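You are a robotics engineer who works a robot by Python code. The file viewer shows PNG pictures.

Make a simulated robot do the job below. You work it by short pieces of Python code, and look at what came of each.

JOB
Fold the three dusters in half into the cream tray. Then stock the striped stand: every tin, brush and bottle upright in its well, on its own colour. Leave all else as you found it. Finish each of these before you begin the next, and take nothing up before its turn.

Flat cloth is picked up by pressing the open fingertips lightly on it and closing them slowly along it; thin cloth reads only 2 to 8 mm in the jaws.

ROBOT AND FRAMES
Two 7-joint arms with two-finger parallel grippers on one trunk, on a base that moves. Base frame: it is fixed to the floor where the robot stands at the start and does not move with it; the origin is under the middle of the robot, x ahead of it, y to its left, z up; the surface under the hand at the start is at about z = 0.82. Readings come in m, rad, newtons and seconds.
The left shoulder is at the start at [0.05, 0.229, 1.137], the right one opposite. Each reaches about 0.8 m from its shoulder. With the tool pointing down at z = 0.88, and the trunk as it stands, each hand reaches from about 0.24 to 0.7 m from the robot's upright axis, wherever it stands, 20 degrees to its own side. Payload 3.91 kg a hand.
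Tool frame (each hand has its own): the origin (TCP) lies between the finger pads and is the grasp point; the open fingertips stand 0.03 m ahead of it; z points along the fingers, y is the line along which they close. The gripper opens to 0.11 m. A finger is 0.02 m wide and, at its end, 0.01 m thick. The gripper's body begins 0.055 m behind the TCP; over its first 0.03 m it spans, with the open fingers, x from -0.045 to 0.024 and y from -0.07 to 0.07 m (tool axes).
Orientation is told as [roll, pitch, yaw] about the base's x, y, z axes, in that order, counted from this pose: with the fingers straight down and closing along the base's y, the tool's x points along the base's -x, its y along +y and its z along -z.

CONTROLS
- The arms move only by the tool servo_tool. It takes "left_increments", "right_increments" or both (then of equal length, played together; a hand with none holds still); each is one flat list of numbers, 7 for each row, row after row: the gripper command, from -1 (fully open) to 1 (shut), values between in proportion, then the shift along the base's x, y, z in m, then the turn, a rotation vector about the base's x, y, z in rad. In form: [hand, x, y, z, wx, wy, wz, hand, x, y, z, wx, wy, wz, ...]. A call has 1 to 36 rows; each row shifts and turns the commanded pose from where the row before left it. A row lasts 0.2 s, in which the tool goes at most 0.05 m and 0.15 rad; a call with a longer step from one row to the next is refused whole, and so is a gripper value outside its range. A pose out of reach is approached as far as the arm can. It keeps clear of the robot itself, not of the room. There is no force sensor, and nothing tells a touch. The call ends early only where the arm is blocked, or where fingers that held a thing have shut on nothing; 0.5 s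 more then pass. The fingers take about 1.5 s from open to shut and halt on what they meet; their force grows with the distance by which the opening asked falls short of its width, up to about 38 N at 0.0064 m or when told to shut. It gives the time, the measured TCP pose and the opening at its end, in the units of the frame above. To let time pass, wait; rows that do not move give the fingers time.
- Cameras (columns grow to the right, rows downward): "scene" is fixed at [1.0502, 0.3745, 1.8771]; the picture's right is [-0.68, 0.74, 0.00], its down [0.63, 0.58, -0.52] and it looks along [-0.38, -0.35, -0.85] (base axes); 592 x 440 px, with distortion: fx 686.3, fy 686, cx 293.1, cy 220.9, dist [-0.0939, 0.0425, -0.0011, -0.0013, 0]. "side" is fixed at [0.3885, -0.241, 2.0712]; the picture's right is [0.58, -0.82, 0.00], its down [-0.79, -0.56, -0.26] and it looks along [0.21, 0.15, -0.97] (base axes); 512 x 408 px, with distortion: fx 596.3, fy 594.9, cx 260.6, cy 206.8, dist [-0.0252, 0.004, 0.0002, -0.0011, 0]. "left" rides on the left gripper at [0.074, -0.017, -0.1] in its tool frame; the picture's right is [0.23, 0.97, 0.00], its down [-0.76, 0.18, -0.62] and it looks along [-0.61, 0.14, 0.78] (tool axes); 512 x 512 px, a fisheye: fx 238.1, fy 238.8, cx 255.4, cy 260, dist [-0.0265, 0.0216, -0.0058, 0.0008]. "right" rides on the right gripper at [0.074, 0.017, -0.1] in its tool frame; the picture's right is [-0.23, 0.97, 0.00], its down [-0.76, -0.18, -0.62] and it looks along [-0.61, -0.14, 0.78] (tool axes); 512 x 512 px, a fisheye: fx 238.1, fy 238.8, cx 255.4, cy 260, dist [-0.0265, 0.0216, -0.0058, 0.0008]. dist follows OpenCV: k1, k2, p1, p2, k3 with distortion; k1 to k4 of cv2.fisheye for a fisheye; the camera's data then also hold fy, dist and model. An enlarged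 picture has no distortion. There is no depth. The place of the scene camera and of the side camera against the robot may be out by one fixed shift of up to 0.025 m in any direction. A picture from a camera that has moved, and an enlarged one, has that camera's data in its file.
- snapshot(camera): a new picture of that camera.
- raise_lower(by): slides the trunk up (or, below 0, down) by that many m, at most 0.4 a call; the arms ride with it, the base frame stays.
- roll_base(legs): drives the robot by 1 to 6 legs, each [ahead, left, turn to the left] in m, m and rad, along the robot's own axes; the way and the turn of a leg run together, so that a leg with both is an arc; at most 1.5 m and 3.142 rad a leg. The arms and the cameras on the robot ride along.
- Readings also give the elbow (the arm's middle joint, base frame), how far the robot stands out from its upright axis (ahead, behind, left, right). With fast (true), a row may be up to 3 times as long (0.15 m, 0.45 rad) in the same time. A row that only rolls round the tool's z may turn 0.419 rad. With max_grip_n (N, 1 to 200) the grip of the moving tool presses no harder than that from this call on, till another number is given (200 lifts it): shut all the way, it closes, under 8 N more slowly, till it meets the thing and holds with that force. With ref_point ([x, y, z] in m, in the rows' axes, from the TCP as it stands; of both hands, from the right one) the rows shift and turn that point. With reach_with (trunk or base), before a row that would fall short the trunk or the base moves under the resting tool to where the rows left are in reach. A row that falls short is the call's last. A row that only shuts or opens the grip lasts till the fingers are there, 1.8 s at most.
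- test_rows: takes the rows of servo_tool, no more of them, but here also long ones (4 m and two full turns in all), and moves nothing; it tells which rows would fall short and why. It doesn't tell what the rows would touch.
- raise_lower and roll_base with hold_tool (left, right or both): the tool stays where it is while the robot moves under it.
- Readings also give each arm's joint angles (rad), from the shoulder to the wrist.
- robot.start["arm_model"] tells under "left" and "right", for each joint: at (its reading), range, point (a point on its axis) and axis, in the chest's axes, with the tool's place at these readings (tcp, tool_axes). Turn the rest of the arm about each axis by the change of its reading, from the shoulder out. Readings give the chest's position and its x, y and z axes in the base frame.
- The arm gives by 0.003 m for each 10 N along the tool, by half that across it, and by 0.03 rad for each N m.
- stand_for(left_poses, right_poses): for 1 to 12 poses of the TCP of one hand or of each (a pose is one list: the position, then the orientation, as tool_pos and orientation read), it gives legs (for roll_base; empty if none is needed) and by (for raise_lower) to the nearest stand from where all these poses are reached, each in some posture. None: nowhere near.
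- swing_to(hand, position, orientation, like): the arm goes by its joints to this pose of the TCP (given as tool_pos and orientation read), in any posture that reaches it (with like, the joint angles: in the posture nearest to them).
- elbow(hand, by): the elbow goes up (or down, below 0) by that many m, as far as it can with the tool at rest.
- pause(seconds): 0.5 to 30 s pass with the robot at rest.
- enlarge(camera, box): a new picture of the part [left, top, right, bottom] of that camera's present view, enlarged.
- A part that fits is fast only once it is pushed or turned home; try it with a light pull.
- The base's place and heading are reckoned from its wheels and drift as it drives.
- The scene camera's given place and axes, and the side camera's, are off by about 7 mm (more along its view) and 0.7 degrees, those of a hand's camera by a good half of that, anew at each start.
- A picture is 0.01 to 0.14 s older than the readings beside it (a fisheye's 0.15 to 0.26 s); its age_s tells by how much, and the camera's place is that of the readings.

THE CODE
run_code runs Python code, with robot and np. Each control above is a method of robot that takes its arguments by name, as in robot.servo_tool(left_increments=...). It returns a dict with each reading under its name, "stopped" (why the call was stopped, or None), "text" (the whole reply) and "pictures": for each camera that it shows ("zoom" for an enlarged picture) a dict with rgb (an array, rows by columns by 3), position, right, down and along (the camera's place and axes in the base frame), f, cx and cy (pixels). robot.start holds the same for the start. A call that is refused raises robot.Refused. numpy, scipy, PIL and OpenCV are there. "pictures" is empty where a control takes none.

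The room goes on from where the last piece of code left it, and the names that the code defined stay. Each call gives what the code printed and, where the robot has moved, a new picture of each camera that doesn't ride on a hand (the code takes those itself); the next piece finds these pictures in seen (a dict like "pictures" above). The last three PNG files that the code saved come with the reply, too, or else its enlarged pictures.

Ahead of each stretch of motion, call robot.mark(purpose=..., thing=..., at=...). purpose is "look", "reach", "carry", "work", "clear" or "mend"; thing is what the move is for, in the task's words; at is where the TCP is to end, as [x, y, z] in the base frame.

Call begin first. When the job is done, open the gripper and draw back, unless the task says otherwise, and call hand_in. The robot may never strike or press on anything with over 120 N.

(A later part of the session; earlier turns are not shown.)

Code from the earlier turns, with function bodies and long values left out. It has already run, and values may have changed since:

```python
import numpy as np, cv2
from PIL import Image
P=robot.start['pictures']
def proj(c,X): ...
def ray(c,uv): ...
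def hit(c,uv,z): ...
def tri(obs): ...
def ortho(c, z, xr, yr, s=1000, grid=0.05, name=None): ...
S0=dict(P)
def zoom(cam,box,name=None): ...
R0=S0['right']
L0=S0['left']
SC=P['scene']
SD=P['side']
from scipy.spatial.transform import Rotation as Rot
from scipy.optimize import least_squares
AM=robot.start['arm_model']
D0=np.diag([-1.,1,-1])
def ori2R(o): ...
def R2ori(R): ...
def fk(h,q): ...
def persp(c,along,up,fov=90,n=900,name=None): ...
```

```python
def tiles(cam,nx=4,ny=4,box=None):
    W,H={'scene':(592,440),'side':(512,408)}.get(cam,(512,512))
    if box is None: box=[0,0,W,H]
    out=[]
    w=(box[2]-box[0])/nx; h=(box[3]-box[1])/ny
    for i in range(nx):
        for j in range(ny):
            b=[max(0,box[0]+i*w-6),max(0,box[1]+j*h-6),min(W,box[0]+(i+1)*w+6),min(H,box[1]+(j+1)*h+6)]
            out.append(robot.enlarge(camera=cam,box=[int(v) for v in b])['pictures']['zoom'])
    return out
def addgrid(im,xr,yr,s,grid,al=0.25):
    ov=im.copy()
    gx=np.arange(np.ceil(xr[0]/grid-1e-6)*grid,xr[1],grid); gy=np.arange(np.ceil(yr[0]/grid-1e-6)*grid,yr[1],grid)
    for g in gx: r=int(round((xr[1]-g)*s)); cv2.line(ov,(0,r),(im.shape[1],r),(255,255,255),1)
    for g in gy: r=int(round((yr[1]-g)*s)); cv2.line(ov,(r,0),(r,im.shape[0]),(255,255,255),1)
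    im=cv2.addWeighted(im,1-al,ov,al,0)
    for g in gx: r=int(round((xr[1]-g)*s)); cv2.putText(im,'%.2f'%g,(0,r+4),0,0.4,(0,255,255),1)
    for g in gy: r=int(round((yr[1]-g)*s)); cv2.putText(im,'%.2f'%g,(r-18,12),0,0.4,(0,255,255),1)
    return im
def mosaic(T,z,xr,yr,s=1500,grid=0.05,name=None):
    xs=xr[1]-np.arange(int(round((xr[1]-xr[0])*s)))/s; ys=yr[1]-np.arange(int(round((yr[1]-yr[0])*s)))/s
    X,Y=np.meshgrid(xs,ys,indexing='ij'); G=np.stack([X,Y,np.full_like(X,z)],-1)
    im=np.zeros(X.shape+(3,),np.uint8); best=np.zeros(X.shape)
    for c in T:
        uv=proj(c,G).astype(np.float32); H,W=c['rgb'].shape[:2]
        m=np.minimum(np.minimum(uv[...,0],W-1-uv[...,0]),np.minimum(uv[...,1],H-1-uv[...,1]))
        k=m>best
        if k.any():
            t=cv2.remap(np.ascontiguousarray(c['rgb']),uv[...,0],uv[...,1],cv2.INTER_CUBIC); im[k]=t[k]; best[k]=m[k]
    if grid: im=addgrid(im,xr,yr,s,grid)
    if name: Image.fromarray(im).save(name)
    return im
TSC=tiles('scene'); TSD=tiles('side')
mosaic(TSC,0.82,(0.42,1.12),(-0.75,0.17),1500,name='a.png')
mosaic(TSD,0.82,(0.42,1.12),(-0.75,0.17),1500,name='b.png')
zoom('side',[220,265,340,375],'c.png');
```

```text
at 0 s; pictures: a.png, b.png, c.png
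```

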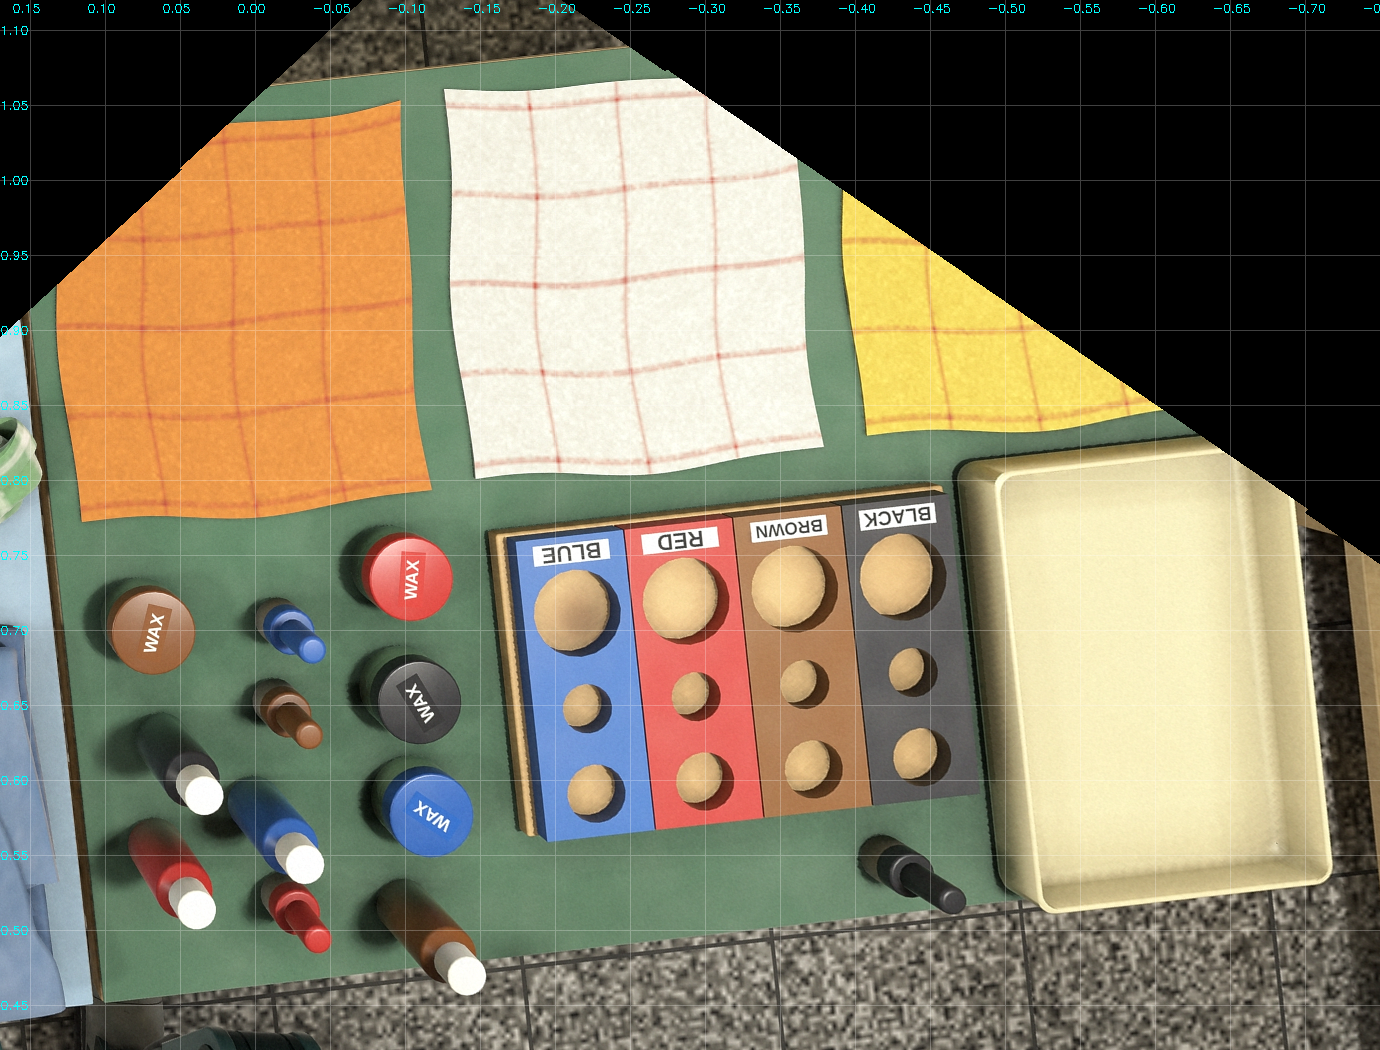

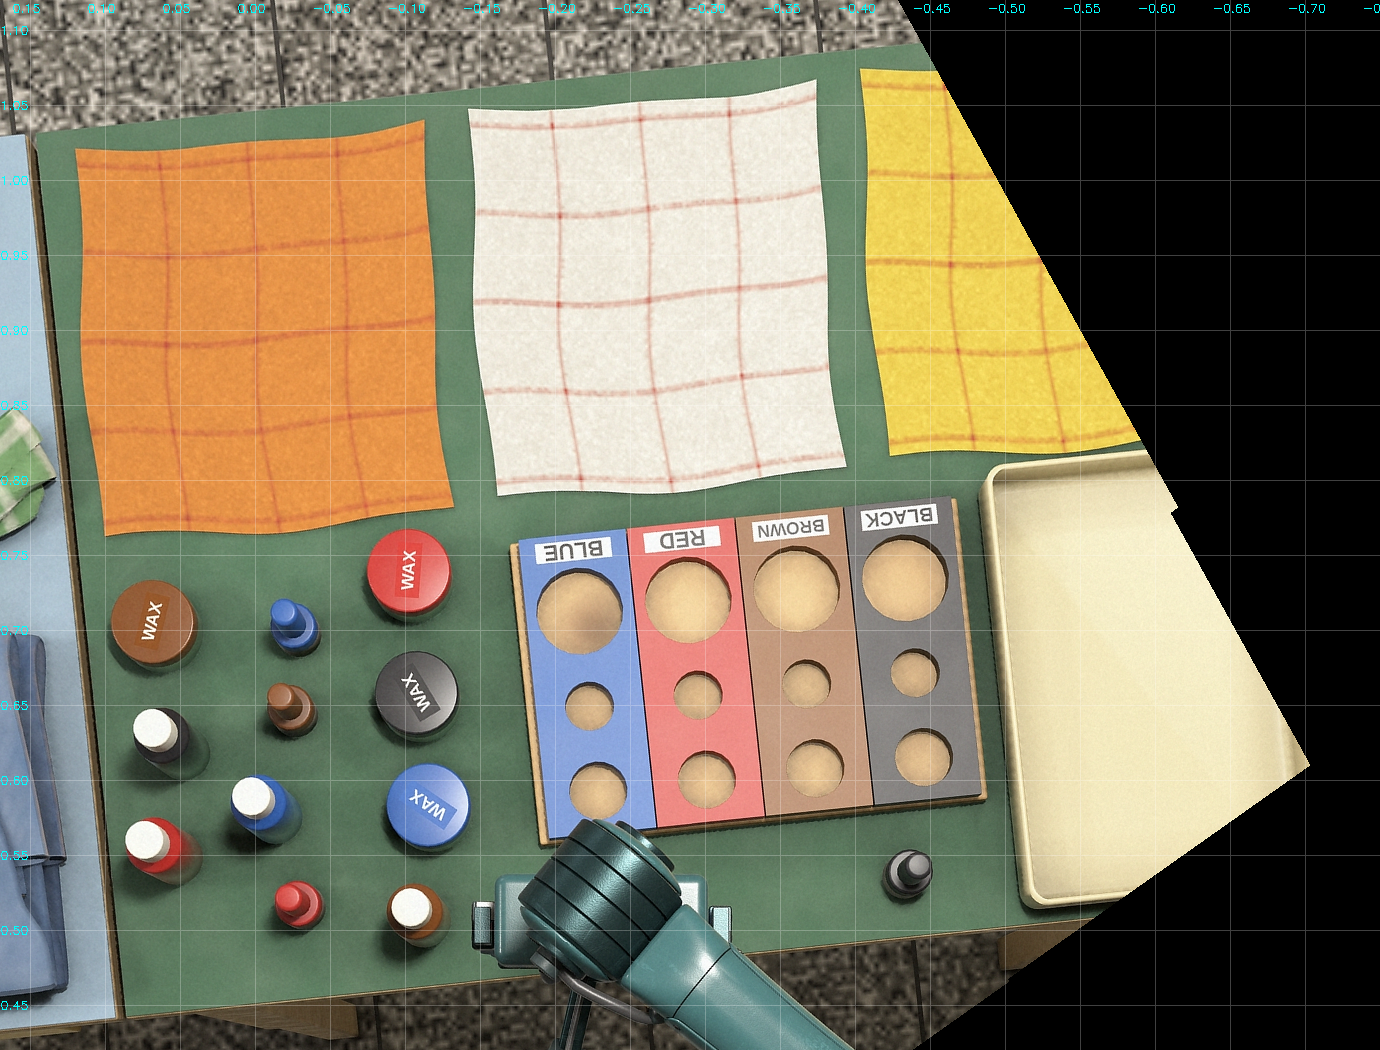

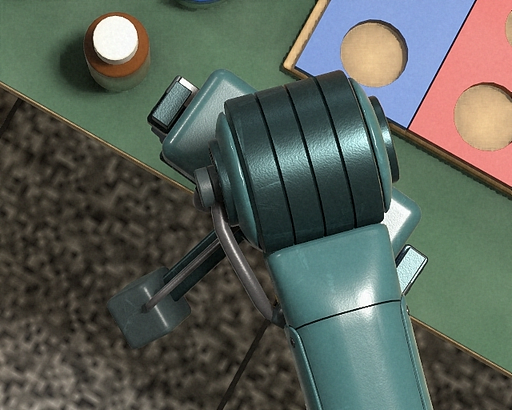

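```python
TR=tiles('right',4,3,[30,90,500,340]); TL=tiles('left',3,3,[0,90,260,330])
def mosaic(T,z,xr,yr,s=1500,grid=0.05,name=None):
    xs=xr[1]-np.arange(int(round((xr[1]-xr[0])*s)))/s; ys=yr[1]-np.arange(int(round((yr[1]-yr[0])*s)))/s
    X,Y=np.meshgrid(xs,ys,indexing='ij'); G=np.stack([X,Y,np.full_like(X,z)],-1)
    im=np.zeros(X.shape+(3,),np.uint8); best=np.zeros(X.shape)
    for c in T:
        uv=proj(c,G).astype(np.float32); H,W=c['rgb'].shape[:2]
        m=np.minimum(np.minimum(uv[...,0],W-1-uv[...,0]),np.minimum(uv[...,1],H-1-uv[...,1]))
        if c.get('model')!='fisheye': m[(G-c['position'])@c['along']<=0]=-1
        k=m>best
        if k.any():
            t=cv2.remap(np.ascontiguousarray(c['rgb']),uv[...,0],uv[...,1],cv2.INTER_CUBIC); im[k]=t[k]; best[k]=m[k]
    if grid: im=addgrid(im,xr,yr,s,grid)
    if name: Image.fromarray(im).save(name)
    return im
print({a:b for a,b in TR[0].items() if a!='rgb'})
mosaic(TR,0.82,(0.42,0.85),(-0.75,0.25),1500,name='a.png')
mosaic(TL,0.82,(0.42,0.92),(-0.55,0.17),1500,name='b.png');
```

```text
{'position': array([ 0.4126, -0.2   ,  1.104 ]), 'right': array([0.2303, 0.973 , 0.005 ]), 'down': array([ 0.763 , -0.1838,  0.6197]), 'along': array([ 0.604 , -0.1389, -0.7848]), 'f': 290.3, 'cx': 622.4, 'cy': 622.4, 'age_s': 0.176}
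at 0 s; pictures: a.png, b.png
```

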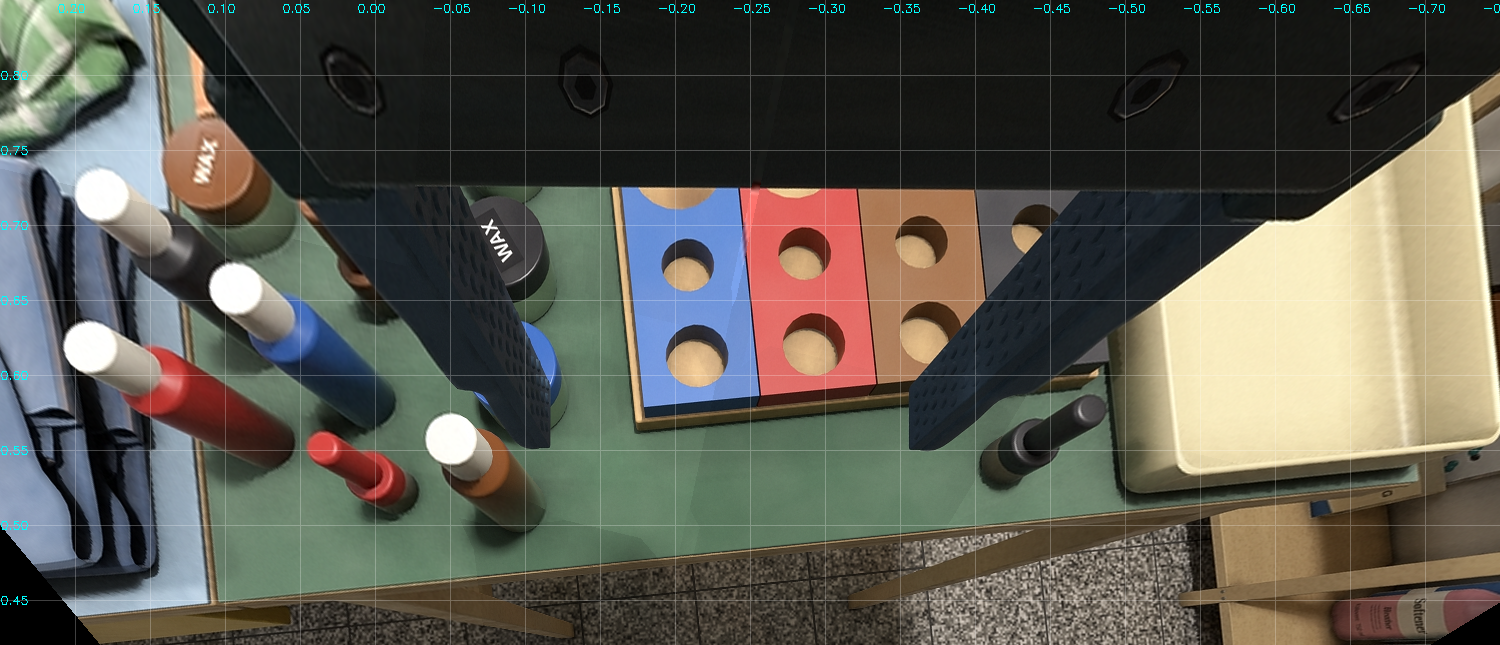

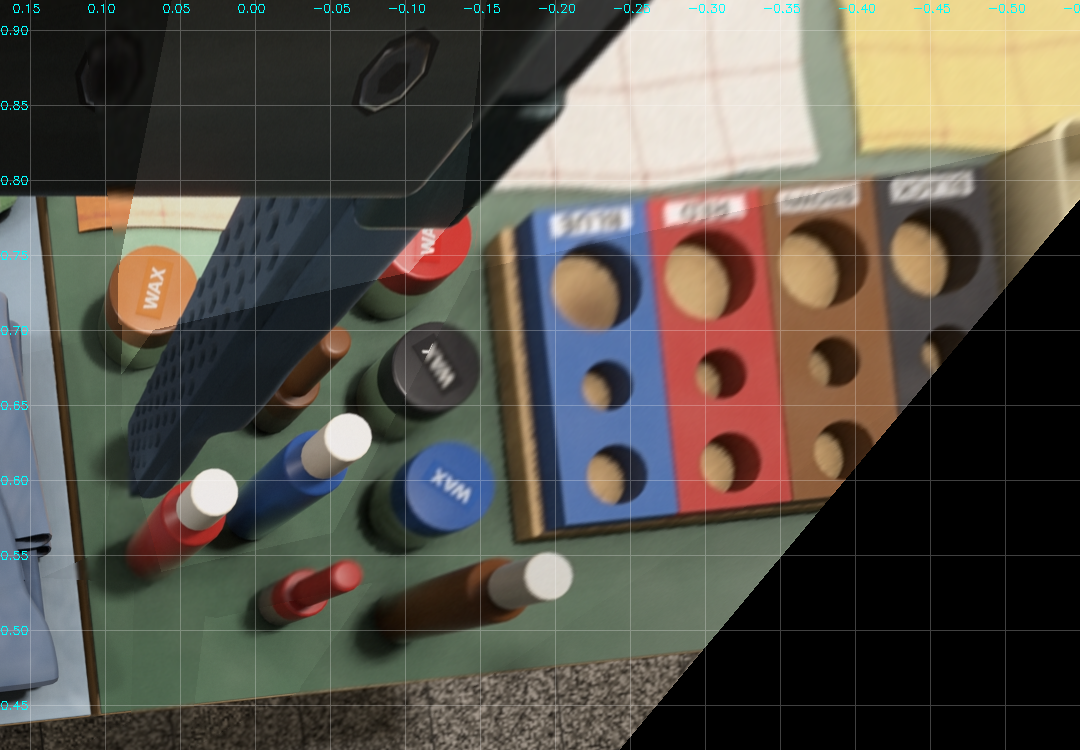

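```python
from scipy.ndimage import map_coordinates, gaussian_filter
def circ(im,c,r,w=5,it=3,fixr=False):
    f=gaussian_filter(im.astype(float),(0.8,0.8,0)); c=np.array(c,float)
    ang=np.linspace(0,2*np.pi,90,endpoint=False)
    for k in range(it):
        rr=np.arange(r-w,r+w+.01,0.25)
        U=c[0]+np.cos(ang)[:,None]*rr; V=c[1]+np.sin(ang)[:,None]*rr
        s=np.stack([map_coordinates(f[...,j],[V,U],order=1,mode='nearest') for j in range(3)],-1)
        g=np.linalg.norm(np.gradient(s,axis=1),axis=-1)
        i=g.argmax(1); pu=U[np.arange(90),i]; pv=V[np.arange(90),i]
        res=least_squares(lambda p:np.hypot(pu-p[0],pv-p[1])-(r if fixr else p[2]),[c[0],c[1],r],loss='cauchy',f_scale=0.5)
        c=res.x[:2]; r=r if fixr else res.x[2]; w=max(2,w*0.6)
    return c,r,float(np.mean(np.abs(res.fun)<0.8))
views={'sc':(TSC,(0.42,1.12),(-0.75,0.17)),'sd':(TSD,(0.42,1.12),(-0.75,0.17)),'r':(TR,(0.42,0.85),(-0.75,0.25)),'l':(TL,(0.42,0.92),(-0.55,0.17))}
IM={k:mosaic(v[0],0.82,v[1],v[2],1500,grid=0) for k,v in views.items()}
F={'sc':dict(o_nl=(82,521),o_nr=(432,489),o_fr=(401,100),w_nl=(476,478),w_nr=(824,446),w_fl=(444,89),y_nl=(867,435),t_nl=(104,1002),
  tin_brown=(153,632,42),tin_red=(411,578,42),tin_black=(420,703,42),tin_blue=(431,814,42),
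  bot_black=(204,796,19),bot_blue=(305,864,19),bot_red=(197,910,19),bot_brown=(467,976,19),
  br_blue=(313,650,12),br_brown=(309,736,12),br_red=(318,939,12),br_black=(953,902,12),
  wt_blue=(577,613,43),wt_red=(687,601,43),wt_brown=(795,589,43),wt_black=(904,577,43),
  wr_blue=(587,708,24),wr_red=(696,696,24),wr_brown=(805,684,24),wr_black=(913,672,24),
  wb_blue=(596,793,29),wb_red=(705,781,29),wb_brown=(814,769,29),wb_black=(922,757,29)),
 'sd':dict(o_nl=(106,535),o_nr=(454,506),o_fr=(424,120),o_fl=(75,149),w_nl=(498,495),w_nr=(847,466),w_fl=(469,109),w_fr=(816,80),y_nl=(890,455),y_fl=(861,69),t_nl=(126,1017),
  tin_brown=(152,621,42),tin_red=(409,571,42),tin_black=(416,692,42),tin_blue=(428,804,42),
  bot_black=(153,729,19),bot_blue=(251,797,19),bot_red=(144,839,19),bot_brown=(411,907,19),
  br_blue=(283,612,12),br_brown=(280,696,12),br_red=(293,899,12),br_black=(914,869,12),
  wt_blue=(579,611,43),wt_red=(688,600,43),wt_brown=(796,589,43),wt_black=(905,578,43),
  wr_blue=(589,706,24),wr_red=(698,695,24),wr_brown=(806,684,24),wr_black=(915,673,24),
  wb_blue=(598,791,29),wb_red=(706,780,29),wb_brown=(815,768,29),wb_black=(923,757,29)),
 'r':dict(t_nl=(218,603),bot_black=(102,195,26),bot_blue=(236,289,26),bot_red=(90,348,26),bot_brown=(452,439,26),br_red=(322,446,15),br_black=(1089,411,16),
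  tin_brown=(209,165,46),wr_blue=(688,265,26),wr_red=(805,253,26),wr_brown=(921,242,26),wb_blue=(697,356,31),wb_red=(814,344,31)),
 'l':dict(o_nl=(79,231),w_nr=(819,160),y_nl=(861,150),t_nl=(101,714),tin_blue=(449,487,45),tin_black=(435,366,45),tin_brown=(153,290,44),
  bot_blue=(348,437,24),bot_red=(214,492,24),bot_brown=(548,576,24),br_red=(347,575,15),br_brown=(336,341,15),
  wt_blue=(596,286,45),wt_red=(710,275,45),wt_brown=(824,263,45),wt_black=(936,252,45),wr_blue=(607,385,25),wr_red=(720,374,25),wr_brown=(834,362,25),wb_blue=(617,474,30),wb_red=(730,463,30))}
OBS=[]; RAD={}
for k,d in F.items():
    T,xr,yr=views[k]; vis=IM[k].copy()
    for n,p in d.items():
        if len(p)==3:
            c,r_,q=circ(IM[k],p[:2],p[2],w=3); RAD[k,n]=r_/1500
            cv2.circle(vis,(int(c[0]*16),int(c[1]*16)),int(r_*16),(255,0,255),1,cv2.LINE_AA,4)
            if q<0.7 or np.hypot(*(c-p[:2]))>2: print(k,n,c.round(1),p,round(r_,1),q)
        else: c=np.array(p,float)
        X=np.array([xr[1]-c[1]/1500,yr[1]-c[0]/1500,0.82]); w=X-T[0]['position']
        OBS.append((k,n,w/np.linalg.norm(w)))
CP={k:views[k][0][0]['position'] for k in views}
names=sorted({o[1] for o in OBS}); cams=list(views)
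def grp(n):
    if n[:2] in('o_','w_','y_'): return 'cloth'
    if n[:2]=='t_': return 'table'
    if n[:3] in('wt_','wr_','wb_'): return 'well'
    return n.split('_')[0]
G=['table','well','tin','bot','br']
def unpack(p):
    cp={k:p[6*i:6*i+6] for i,k in enumerate(cams)}; sh=p[24:27]; zz=dict(zip(G,p[27:32])); zz['cloth']=zz['table']+0.002
    pts={n:np.array([p[32+2*i],p[33+2*i],zz[grp(n)]]) for i,n in enumerate(names)}
    return cp,sh,zz,pts
def resid(p):
    cp,sh,zz,pts=unpack(p); r=[]
    Rm={k:Rot.from_rotvec(cp[k][3:]).as_matrix() for k in cams}
    for k,n,w in OBS:
        C=CP[k]+cp[k][:3]+(sh if k in('sc','sd') else 0); ww=Rm[k]@w
        h=C+ww*(pts[n][2]-C[2])/ww[2]; r+=list((h-pts[n])[:2]/0.0006)
    for k in cams:
        s=(0.005,0.008) if k in('sc','sd') else (0.003,0.006)
        r+=list(cp[k][:3]/s[0])+list(cp[k][3:]/s[1])
    r+=list(sh/0.015)
    return np.array(r)
p0=np.r_[np.zeros(27),[0.82,0.84,0.85,0.91,0.87],np.tile([0.7,-0.2],len(names))]
sol=least_squares(resid,p0); sol=least_squares(resid,sol.x,loss='soft_l1')
cp,sh,zz,MAP=unpack(sol.x)
print('rms',np.sqrt(np.mean(sol.fun[:2*len(OBS)]**2))*0.6,'mm'); print({k:v.round(4) for k,v in cp.items()},sh.round(4),zz)
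for n in names: print(n,MAP[n].round(4), [ (k,round(RAD[k,n]*2*(CP[k][2]+cp[k][2]+(sh[2] if k in('sc','sd') else 0)-MAP[n][2])/(CP[k][2]-0.82),4)) for k in cams if (k,n) in RAD])
```

```text
sc br_blue [312.8 651.2] (313, 650, 12) 11.8 0.6777777777777778
sc br_black [953.5 901.7] (953, 902, 12) 12.2 0.6444444444444445
sd bot_black [151.7 727.4] (153, 729, 19) 18.9 0.9555555555555556
sd br_red [286.6 897.2] (293, 899, 12) 12.0 0.7222222222222222
sd br_black [912.1 869.1] (914, 869, 12) 15.6 0.4111111111111111
r tin_brown [206.7 163.1] (209, 165, 46) 45.7 0.4222222222222222
l br_red [348.5 575.3] (347, 575, 15) 13.5 0.6888888888888889
rms 0.2931400881235267 mm
{'sc': array([-0.0001, -0.0018, -0.0031, -0.0048,  0.0052, -0.0028]), 'sd': array([ 0.0001,  0.0026,  0.0028,  0.0053, -0.0045,  0.0042]), 'r': array([-0.0014, -0.0001, -0.0008, -0.0012, -0.0036,  0.0034]), 'l': array([ 0.0014, -0.0001,  0.0009, -0.0027, -0.0033, -0.    ])} [-0.0003  0.0057 -0.0017] {'table': np.float64(0.821241161137071), 'well': np.float64(0.8449971755174704), 'tin': np.float64(0.8520439966591943), 'bot': np.float64(0.9082932693042765), 'br': np.float64(0.8830195568039709), 'cloth': np.float64(0.823241161137071)}
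bot_black [0.6225 0.0634 0.9083] [('sc', np.float64(0.0234)), ('sd', np.float64(0.0235)), ('r', np.float64(0.0241))]
bot_blue [0.58   0.0018 0.9083] [('sc', np.float64(0.0234)), ('sd', np.float64(0.0235)), ('r', np.float64(0.0238)), ('l', np.float64(0.0233))]
bot_brown [ 0.5113 -0.0974  0.9083] [('sc', np.float64(0.0233)), ('sd', np.float64(0.0234)), ('r', np.float64(0.0233)), ('l', np.float64(0.0234))]
bot_red [0.5527 0.068  0.9083] [('sc', np.float64(0.0233)), ('sd', np.float64(0.0235)), ('r', np.float64(0.024)), ('l', np.float64(0.0233))]
br_black [ 0.5403 -0.415   0.883 ] [('sc', np.float64(0.0152)), ('sd', np.float64(0.0197)), ('r', np.float64(0.0169))]
br_blue [ 0.7016 -0.0132  0.883 ] [('sc', np.float64(0.0148)), ('sd', np.float64(0.0152))]
br_brown [ 0.6479 -0.0111  0.883 ] [('sc', np.float64(0.0154)), ('sd', np.float64(0.0152)), ('l', np.float64(0.0144))]
br_red [ 0.5199 -0.0169  0.883 ] [('sc', np.float64(0.017)), ('sd', np.float64(0.0152)), ('r', np.float64(0.0155)), ('l', np.float64(0.0147))]
o_fl [1.0259 0.1383 0.8232] []
o_fr [ 1.0459 -0.0954  0.8232] []
o_nl [0.7676 0.1163 0.8232] []
o_nr [ 0.7878 -0.1163  0.8232] []
t_nl [0.4463 0.1017 0.8212] []
tin_black [ 0.6571 -0.0943  0.852 ] [('sc', np.float64(0.053)), ('sd', np.float64(0.053)), ('l', np.float64(0.0537))]
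tin_blue [ 0.5839 -0.1022  0.852 ] [('sc', np.float64(0.0532)), ('sd', np.float64(0.053)), ('l', np.float64(0.0536))]
tin_brown [0.7029 0.0777 0.852 ] [('sc', np.float64(0.0531)), ('sd', np.float64(0.0536)), ('r', np.float64(0.0539)), ('l', np.float64(0.0533))]
tin_red [ 0.7368 -0.089   0.852 ] [('sc', np.float64(0.053)), ('sd', np.float64(0.0534))]
w_fl [ 1.0532 -0.1247  0.8232] []
w_fr [ 1.0728 -0.3563  0.8232] []
w_nl [ 0.7951 -0.1456  0.8232] []
w_nr [ 0.8155 -0.3777  0.8232] []
wb_black [ 0.6175 -0.4261  0.845 ] [('sc', np.float64(0.0374)), ('sd', np.float64(0.0377))]
wb_blue [ 0.5947 -0.2131  0.845 ] [('sc', np.float64(0.0375)), ('sd', np.float64(0.0379)), ('r', np.float64(0.0377)), ('l', np.float64(0.0371))]
wb_brown [ 0.61   -0.3551  0.845 ] [('sc', np.float64(0.0374)), ('sd', np.float64(0.0375))]
wb_red [ 0.6023 -0.2841  0.845 ] [('sc', np.float64(0.0375)), ('sd', np.float64(0.0379)), ('r', np.float64(0.0377)), ('l', np.float64(0.0371))]
wr_black [ 0.6727 -0.4202  0.845 ] [('sc', np.float64(0.0316)), ('sd', np.float64(0.0317))]
wr_blue [ 0.6501 -0.2072  0.845 ] [('sc', np.float64(0.0317)), ('sd', np.float64(0.0319)), ('r', np.float64(0.0318)), ('l', np.float64(0.031))]
wr_brown [ 0.6652 -0.3493  0.845 ] [('sc', np.float64(0.0316)), ('sd', np.float64(0.0315)), ('r', np.float64(0.0317)), ('l', np.float64(0.0308))]
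wr_red [ 0.6576 -0.2783  0.845 ] [('sc', np.float64(0.0316)), ('sd', np.float64(0.0321)), ('r', np.float64(0.0318)), ('l', np.float64(0.0309))]
wt_black [ 0.7348 -0.4135  0.845 ] [('sc', np.float64(0.056)), ('sd', np.float64(0.0564)), ('l', np.float64(0.0553))]
wt_blue [ 0.7123 -0.2006  0.845 ] [('sc', np.float64(0.0561)), ('sd', np.float64(0.0565)), ('l', np.float64(0.0554))]
wt_brown [ 0.7274 -0.3427  0.845 ] [('sc', np.float64(0.056)), ('sd', np.float64(0.0562)), ('l', np.float64(0.0554))]
wt_red [ 0.7198 -0.2716  0.845 ] [('sc', np.float64(0.0561)), ('sd', np.float64(0.0564)), ('l', np.float64(0.0555))]
y_fl [ 1.0802 -0.3863  0.8232] []
y_nl [ 0.8227 -0.4062  0.8232] []
at 0 s; pictures: none, as the robot has not moved
```

```python
def fixfixed(c,k):
    c=dict(c); R=Rot.from_rotvec(cp[k][3:]).as_matrix()
    c['position']=c['position']+cp[k][:3]+(sh if k in('sc','sd') else 0)
    for a in('right','down','along'): c[a]=R@c[a]
    return c
FSC=[fixfixed(c,'sc') for c in TSC]; FSD=[fixfixed(c,'sd') for c in TSD]; FR=[fixfixed(c,'r') for c in TR]; FL=[fixfixed(c,'l') for c in TL]
ims=[mosaic(T,0.857,(0.48,0.86),(-0.72,-0.42),1500) for T in (FSC,FSD,FR)]
Image.fromarray(np.hstack(ims)).save('a.png')
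a=mosaic(FSD,0.823,(0.74,1.12),(-0.68,0.17),1600,grid=0.02,name='b.png')
```

```text
at 0 s; pictures: a.png, b.png
```

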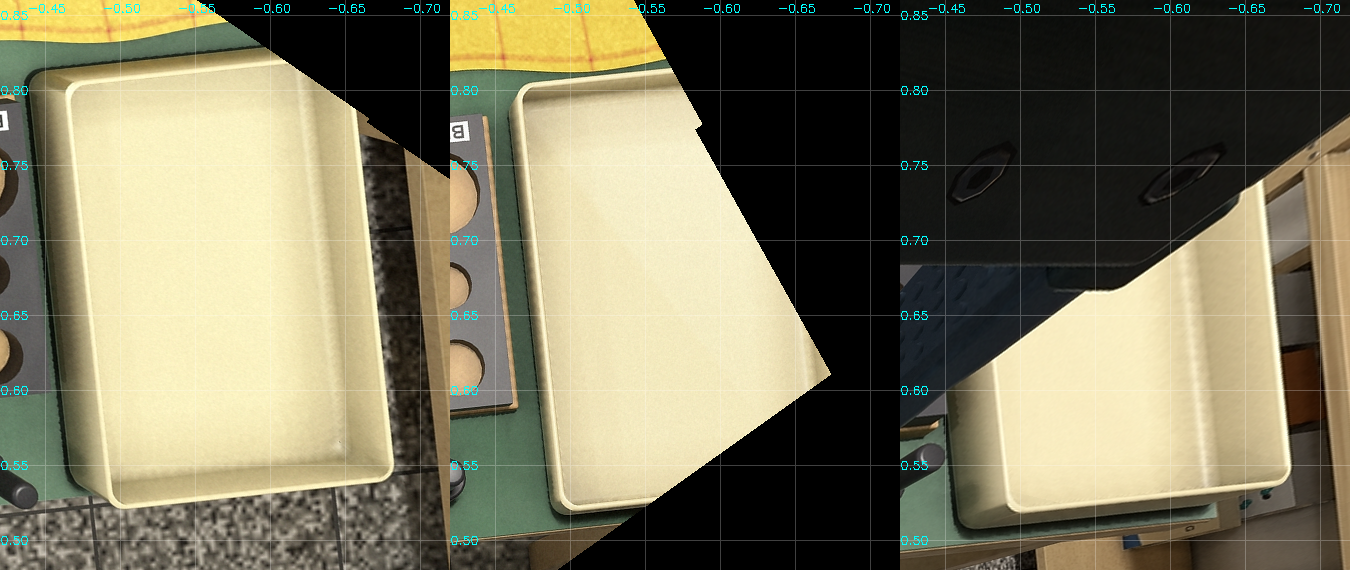

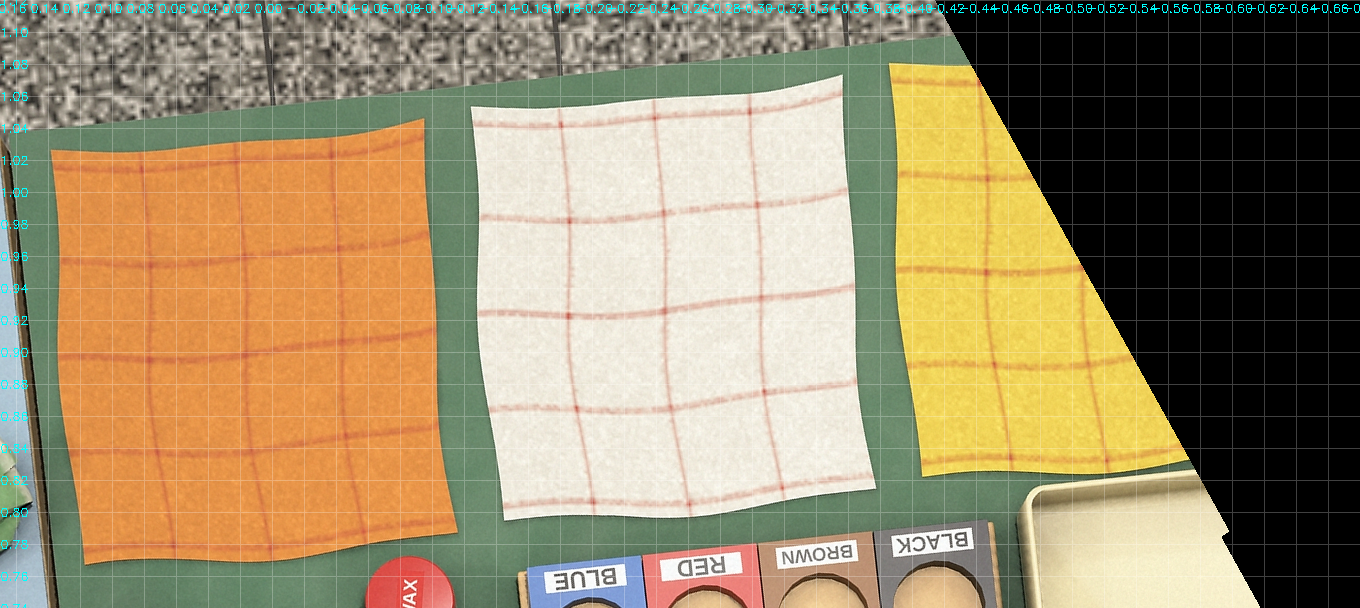

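```python
za=fixfixed(zoom('scene',[392,0,592,200]),'sc'); zb=fixfixed(zoom('side',[0,300,200,408]),'sd')
def overlay(c,lines,name,sc=2):
    im=cv2.resize(c['rgb'],None,fx=sc,fy=sc,interpolation=cv2.INTER_CUBIC)
    for pts,col in lines:
        uv=(proj(c,np.array(pts))+0.5)*sc-0.5
        cv2.polylines(im,[np.round(uv*16).astype(np.int32)],False,col,1,cv2.LINE_AA,4)
    Image.fromarray(im).save(name); return im
L=[]
for z,col in ((0.82,(255,255,0)),(0.95,(255,0,255))):
    for x in (0.05,0.1,0.15): L.append(([[x,y,z] for y in np.linspace(-0.2,0.2,9)],col))
    for y in (-0.2,-0.1,0,0.1,0.2): L.append(([[0.05,y,z],[0.15,y,z]],col))
overlay(za,L,'a.png'); overlay(zb,L,'b.png');
```

```text
at 0 s; pictures: a.png, b.png
```

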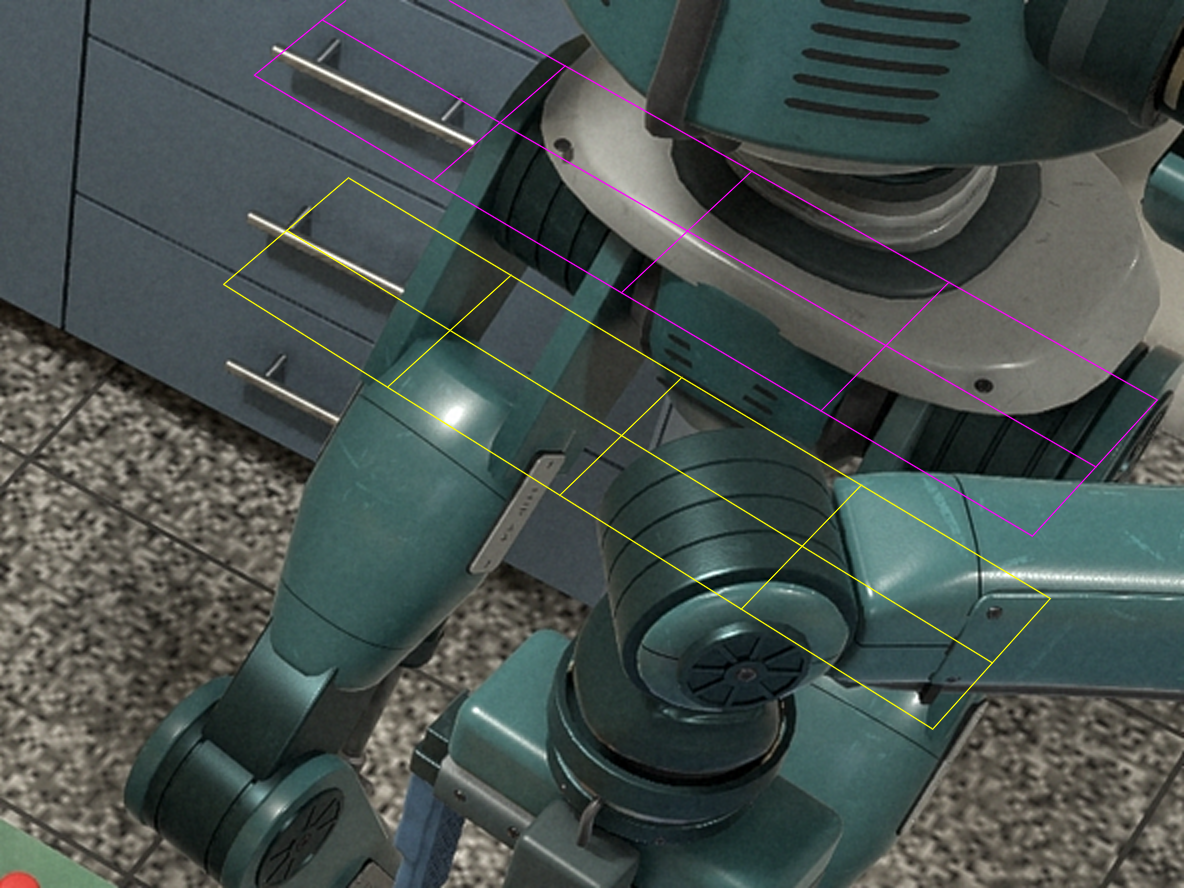

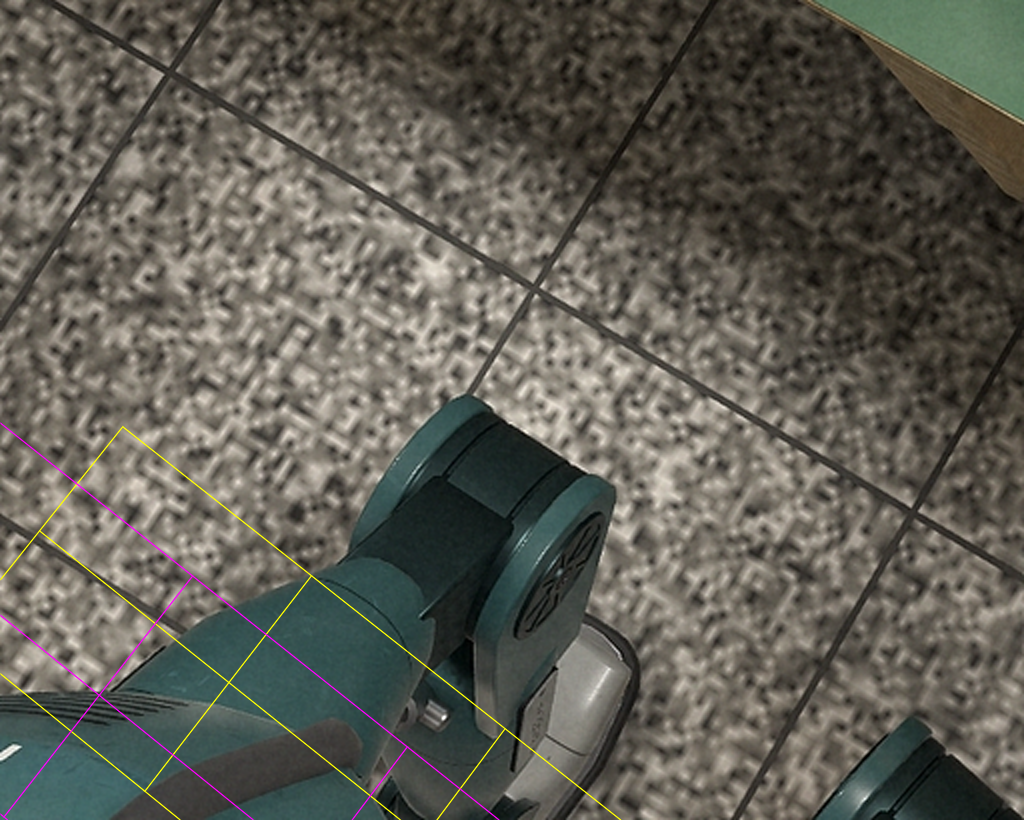

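```python
for z in (0.95,1.05):
  for (x,y) in [(0.93,-0.3),(0.97,-0.3),(1.0,-0.3),(1.05,-0.3)]:
    print(z,x,y,robot.stand_for(left_poses=[[x,y+0.2,z,0,0,0]],right_poses=[[x,y-0.2,z,0,0,0]])['text'].replace('\n',' '))
TH=np.radians(6.1); EX=np.array([np.cos(TH),np.sin(TH),0]); EY=np.array([-np.sin(TH),np.cos(TH),0]); EZ=np.array([0,0,1.]); O=np.array([0.4463,0.1017,0])
def t2w(a,b,z=0): return O+a*EX+b*EY+z*EZ
def w2t(p): p=np.asarray(p,float); d=np.r_[p[:2],0]-O; return np.array([d@EX,d@EY]+([p[2]] if len(p)>2 else []))
for n,p in dict(oL=(0.8975,0.134),oR=(0.915,-0.102),wL=(0.925,-0.128),wR=(0.942,-0.364),yL=(0.952,-0.390),yR=(0.969,-0.626),tray=(0.6725,-0.5735),leg1=(0.478,0.085),leg1b=(0.463,0.047),leg2=(0.548,-0.664),start=(0,0)).items(): print(n,w2t(p).round(3))
print(w2t(hit(FR[0],proj(FR[0],np.array([0.449,-0.322,0.82])),0)), w2t(hit(FR[0],proj(FR[0],np.array([0.431,-0.125,0.82])),0)))
```

```text
0.95 0.93 -0.3 legs: [[1.2, -0.225, 0.0]] by: -0.2
0.95 0.97 -0.3 legs: [[1.2, -0.225, 0.0]] by: -0.2
0.95 1.0 -0.3 legs: [[1.2, -0.225, 0.0]] by: -0.2
0.95 1.05 -0.3 legs: [[1.2, -0.225, 0.0]] by: -0.2
1.05 0.93 -0.3 legs: [[0.3, -0.3, 0.0]] by: 0.1
1.05 0.97 -0.3 legs: [[1.2, -0.225, 0.0]] by: -0.2
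1.05 1.0 -0.3 legs: [[1.2, -0.225, 0.0]] by: -0.2
1.05 1.05 -0.3 legs: [[1.2, -0.15, 0.0]] by: -0.2
oL [ 0.452 -0.016]
oR [ 0.444 -0.252]
wL [ 0.452 -0.279]
wR [ 0.443 -0.516]
yL [ 0.451 -0.543]
yR [ 0.442 -0.779]
tray [ 0.153 -0.695]
leg1 [ 0.03 -0.02]
leg1b [ 0.011 -0.056]
leg2 [ 0.02  -0.772]
start [-0.455 -0.054]
[ 0.02911254 -0.78394397  0.        ] [ 0.04087997 -0.01357921  0.        ]
at 0 s; pictures: scene, side
```

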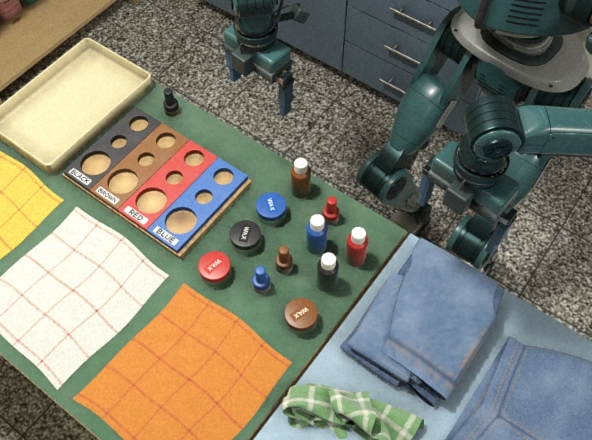

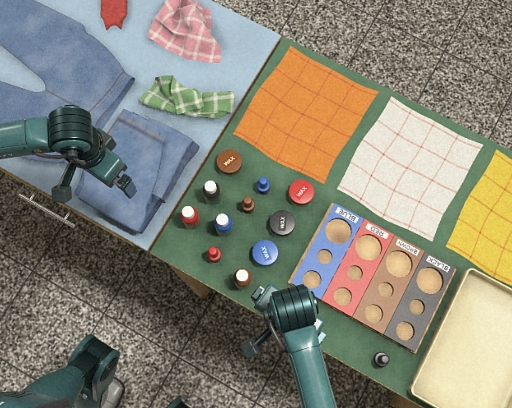

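```python
# left knee outer/inner front corners (side cam) against mirrored right knee (scene cam)
for z in (0.40,0.45,0.5):
    print(z,hit(zb,(468/2,395/2),z).round(3),hit(zb,(612/2,490/2),z).round(3),hit(zb,(912/2,718/2),z).round(3),'| scene',hit(za,(128/2,790/2),z).round(3))
def ik(h,pos,R,q0,base,chest_z=1.137):
    c,s=np.cos(base[2]),np.sin(base[2]); Rb=np.array([[c,-s,0],[s,c,0],[0,0,1]])
    p=Rb.T@(np.array(pos)-[base[0],base[1],chest_z]); Rl=Rb.T@R
    lo,hi=np.array(AM[h]['range']).T
    def f(q):
        a,b,_=fk(h,q); return np.r_[(a-p)*100,Rot.from_matrix(b@Rl.T).as_rotvec()*30,(q-q0)*0.01]
    r=least_squares(f,np.clip(q0,lo+1e-3,hi-1e-3),bounds=(lo,hi))
    return r.x,np.linalg.norm(r.fun[:3])/100,np.linalg.norm(r.fun[3:6])/30
def Rz(a): return Rot.from_rotvec([0,0,a]).as_matrix()
def Rax(ax,a): return Rot.from_rotvec(np.array(ax,float)*a).as_matrix()
def baseT(a,b,hdeg): p=t2w(a,b); return np.array([p[0],p[1],TH+np.radians(hdeg)])
qL0=np.array(AM['left']['at']); qR0=np.array(AM['right']['at'])
def pinchR(side,tilt):
    # side +1 left, -1 right ; camera inward, wrist leaning outward by tilt
    return Rax(EX,-side*np.radians(tilt))@Rz(TH+side*np.pi/2)@D0
print(pinchR(1,10).round(2))
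for nm,(pl,pr),bs in [('or',((0.451,-0.036),(0.445,-0.232)),[(-0.15,-0.30,9),(-0.15,-0.30,6),(-0.14,-0.31,7)]),('wh',((0.451,-0.299),(0.444,-0.496)),[(-0.15,-0.40,0),(-0.15,-0.47,3)]),('ye',((0.450,-0.563),(0.443,-0.759)),[(-0.15,-0.50,-7)])]:
  for b in bs:
    for tl in (0,12):
        ql,el,_=ik('left',t2w(*pl,0.852),pinchR(1,tl),qL0+[0,0,0,0,0,0,1.5],baseT(*b)); qr,er,_=ik('right',t2w(*pr,0.852),pinchR(-1,tl),qR0+[0,0,0,0,0,0,1.5],baseT(*b))
        print(nm,b,tl,ql.round(2),round(el,4),qr.round(2),round(er,4))
ims=[mosaic(T,0.0,(0.35,0.7),(-0.1,0.2),1200,grid=0.02) for T in (FSD,FR,FL)]
Image.fromarray(np.hstack(ims)).save('a.png')
ims=[mosaic(T,0.0,(0.42,0.77),(-0.8,-0.5),1200,grid=0.02) for T in (FSD,FR)]
Image.fromarray(np.hstack(ims)).save('b.png')
```

```text
0.4 [0.191 0.204 0.4  ] [0.197 0.109 0.4  ] [ 0.198 -0.093  0.4  ] | scene [ 0.162 -0.207  0.4  ]
0.45 [0.197 0.191 0.45 ] [0.203 0.098 0.45 ] [ 0.204 -0.098  0.45 ] | scene [ 0.192 -0.187  0.45 ]
0.5 [0.203 0.177 0.5  ] [0.209 0.088 0.5  ] [ 0.21  -0.102  0.5  ] | scene [ 0.222 -0.167  0.5  ]
[[ 0.1  -0.99  0.02]
 [-0.98 -0.11 -0.17]
 [ 0.17  0.   -0.98]]
or (-0.15, -0.3, 9) 0 [ 1.48  0.17 -1.81  0.58 -1.41  1.35 -1.33] 0.0 [ 1.41 -0.04 -1.59  0.63 -1.65  1.43 -0.74] 0.0
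or (-0.15, -0.3, 9) 12 [ 1.44  0.21 -1.7   0.52 -1.28  1.35 -1.47] 0.0 [ 1.37  0.11 -1.52  0.82 -1.6   1.3  -0.73] 0.0
or (-0.15, -0.3, 6) 0 [ 1.49  0.3  -1.82  0.73 -1.42  1.34 -1.25] 0.0 [ 1.41 -0.19 -1.6   0.43 -1.64  1.43 -0.84] 0.0
or (-0.15, -0.3, 6) 12 [ 1.45  0.35 -1.71  0.69 -1.29  1.32 -1.39] 0.0 [ 1.37  0.   -1.52  0.7  -1.59  1.3  -0.8 ] 0.0
or (-0.14, -0.31, 7) 0 [ 1.5   0.33 -1.82  0.79 -1.42  1.33 -1.24] 0.0 [ 1.41 -0.13 -1.6   0.57 -1.65  1.43 -0.75] 0.0
or (-0.14, -0.31, 7) 12 [ 1.45  0.38 -1.72  0.74 -1.3   1.32 -1.38] 0.0 [ 1.37  0.04 -1.52  0.79 -1.6   1.3  -0.72] 0.0
wh (-0.15, -0.4, 0) 0 [ 1.51  0.17 -1.83  0.84 -1.43  1.33 -0.91] 0.0 [ 1.41  0.2  -1.59  0.89 -1.66  1.43 -0.87] 0.0
wh (-0.15, -0.4, 0) 12 [ 1.47  0.28 -1.74  0.9  -1.34  1.23 -1.  ] 0.0 [ 1.36  0.3  -1.5   0.95 -1.57  1.33 -0.95] 0.0
wh (-0.15, -0.47, 3) 0 [ 1.51  0.24 -1.83  0.83 -1.43  1.33 -1.04] 0.0 [ 1.41  0.1  -1.59  0.81 -1.66  1.43 -0.8 ] 0.0
wh (-0.15, -0.47, 3) 12 [ 1.46  0.33 -1.73  0.85 -1.32  1.26 -1.15] 0.0 [ 1.36  0.21 -1.51  0.92 -1.59  1.32 -0.84] 0.0
ye (-0.15, -0.5, -7) 0 [ 1.46 -0.15 -1.83  0.48 -1.4   1.37 -0.83] 0.0 [ 1.41  0.31 -1.58  0.78 -1.64  1.42 -1.22] 0.0
ye (-0.15, -0.5, -7) 12 [ 1.46  0.04 -1.75  0.72 -1.35  1.22 -0.81] 0.0 [ 1.37  0.35 -1.47  0.74 -1.52  1.39 -1.34] 0.0
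at 0 s; pictures: a.png, b.png
```

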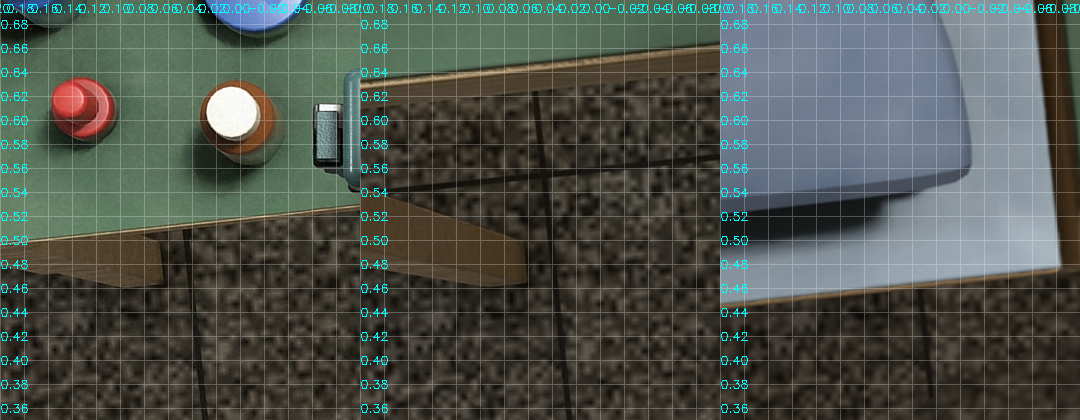

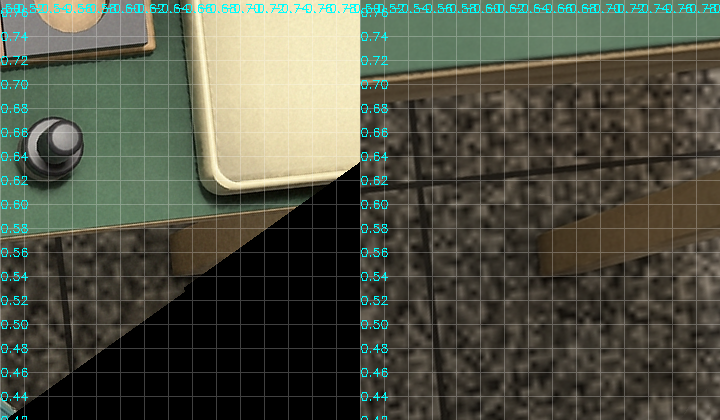

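```python
from scipy.spatial.transform import Slerp
ST=dict(robot.start)
def keep(r):
    for k,v in r.items():
        if k not in('pictures','text') and v is not None: ST[k]=v
    ST['stopped']=r.get('stopped')
    if r.get('stopped'): print('STOPPED:',r['stopped'])
    return r
CMD={}
def sync(hs=('left','right')):
    for h in hs:
        g=CMD[h][2] if h in CMD else -1.
        CMD[h]=[np.array(ST[h+'_tool_pos'],float),ori2R(ST[h+'_orientation']),g]
sync()
def G(w): return float(np.clip(1-2*w/0.11,-1,1))
def leg_to(b0,b1):
    th=b1[2]-b0[2]; d=Rz(-b0[2])[:2,:2]@(np.array(b1[:2])-b0[:2])
    if abs(th)<1e-6: return [float(d[0]),float(d[1]),0.]
    V=np.array([[np.sin(th),-(1-np.cos(th))],[1-np.cos(th),np.sin(th)]])/th
    a=np.linalg.solve(V,d); return [float(a[0]),float(a[1]),float(th)]
def arc(b0,leg,n=40):
    out=[]
    for s in np.linspace(1e-6,1,n):
        th=leg[2]*s+1e-9; V=np.array([[np.sin(th),-(1-np.cos(th))],[1-np.cos(th),np.sin(th)]])/th
        out.append(np.r_[b0[:2]+Rz(b0[2])[:2,:2]@V@np.array(leg[:2])*s,b0[2]+th])
    return np.array(out)
def kneeclear(path):
    m=9
    for b in path:
        for sy in (1,-1):
            for x in np.linspace(0.05,0.205,8):
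                for y in (0.095,0.15,0.2):
                    p=w2t(b[:2]+Rz(b[2])[:2,:2]@[x,sy*y])
                    for (y0,y1) in((-0.046,0.6),(-0.80,-0.747)):
                        m=min(m,np.hypot(max(0.01-p[0],0),max(y0-p[1],p[1]-y1,0)))
    return m
def rows_from(h,poses):
    p,R,g=CMD[h]; rows=[]
    for (p1,R1,g1) in poses:
        rows+= [float(g1)]+[float(v) for v in (p1-p)]+[float(v) for v in Rot.from_matrix(R1@R.T).as_rotvec()]
        p,R=p1,R1
    return rows
def seg(a,b,n,ease=True):
    sl=Slerp([0,1],Rot.from_matrix([a[1],b[1]])); out=[]
    for i in range(1,n+1):
        s=i/n
        if ease: s=0.5*s+0.5*(0.5-0.5*np.cos(np.pi*s))
        s=min(s,1); out.append([a[0]+(b[0]-a[0])*s,sl(s).as_matrix(),a[2]+(b[2]-a[2])*s])
    return out
def nrows(a,b,v=0.045,w=0.14,ease=True):
    k=1.29 if ease else 1
    return int(max(1,np.ceil(k*np.linalg.norm(b[0]-a[0])/v),np.ceil(k*Rot.from_matrix(b[1]@a[1].T).magnitude()/w)))
def play(left=None,right=None,test=False,**kw):
    n=max(len(left or []),len(right or [])); tr={}
    for h,t in(('left',left),('right',right)):
        if t: tr[h]=list(t)+[t[-1]]*(n-len(t))
    if test:
        assert n<=36
        r=robot.test_rows(**{h+'_increments':rows_from(h,t) for h,t in tr.items()}); print(r['text']); return r
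    for i in range(0,n,36):
        r=keep(robot.servo_tool(**{h+'_increments':rows_from(h,t[i:i+36]) for h,t in tr.items()},**kw))
        for h,t in tr.items(): CMD[h]=[np.array(x) if j<2 else x for j,x in enumerate(t[i:i+36][-1])]
        if r['stopped']: print(r['text']); break
    rep(); return r
def rep():
    for h in('left','right'):
        p=np.array(ST[h+'_tool_pos']); e=Rot.from_matrix(ori2R(ST[h+'_orientation'])@CMD[h][1].T).as_rotvec()
        print(h,p,'meas-cmd mm',((p-CMD[h][0])*1000).round(1),'rot',e.round(3),'w',ST[h+'_grip_width'],'q',ST[h+'_joint angles'])
    print('t',ST['time_s'],'base',ST['robot x, y, heading'],'chest',ST['chest position'])
b0=np.array(ST['robot x, y, heading']); B1=baseT(-0.145,-0.298,8)
lg=leg_to(b0,B1); print(lg,kneeclear(arc(b0,lg)),kneeclear([B1]))
# test same relative pose from the present stand
def rel(p,R,bfrom,bto):
    Rr=Rz(bto[2]-bfrom[2]); return [Rr@(p-np.r_[bfrom[:2],0])+np.r_[bto[:2],0],Rr@R]
for tl in (4,8,12):
    a=rel(t2w(0.451,-0.036,0.852),pinchR(1,tl),B1,b0)+[G(0.045)]; b=rel(t2w(0.445,-0.232,0.852),pinchR(-1,tl),B1,b0)+[G(0.045)]
    print(tl); play(seg(CMD['left'],a,16),seg(CMD['right'],b,16),test=True)
```

```text
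[0.3070709485773349, -0.24936641488124373, 0.23909142453120047] 0.012183237225191879 0.0254159005548725
4
every row is in reach
8
every row is in reach
12
every row is in reach
at 0 s; pictures: scene, side
```

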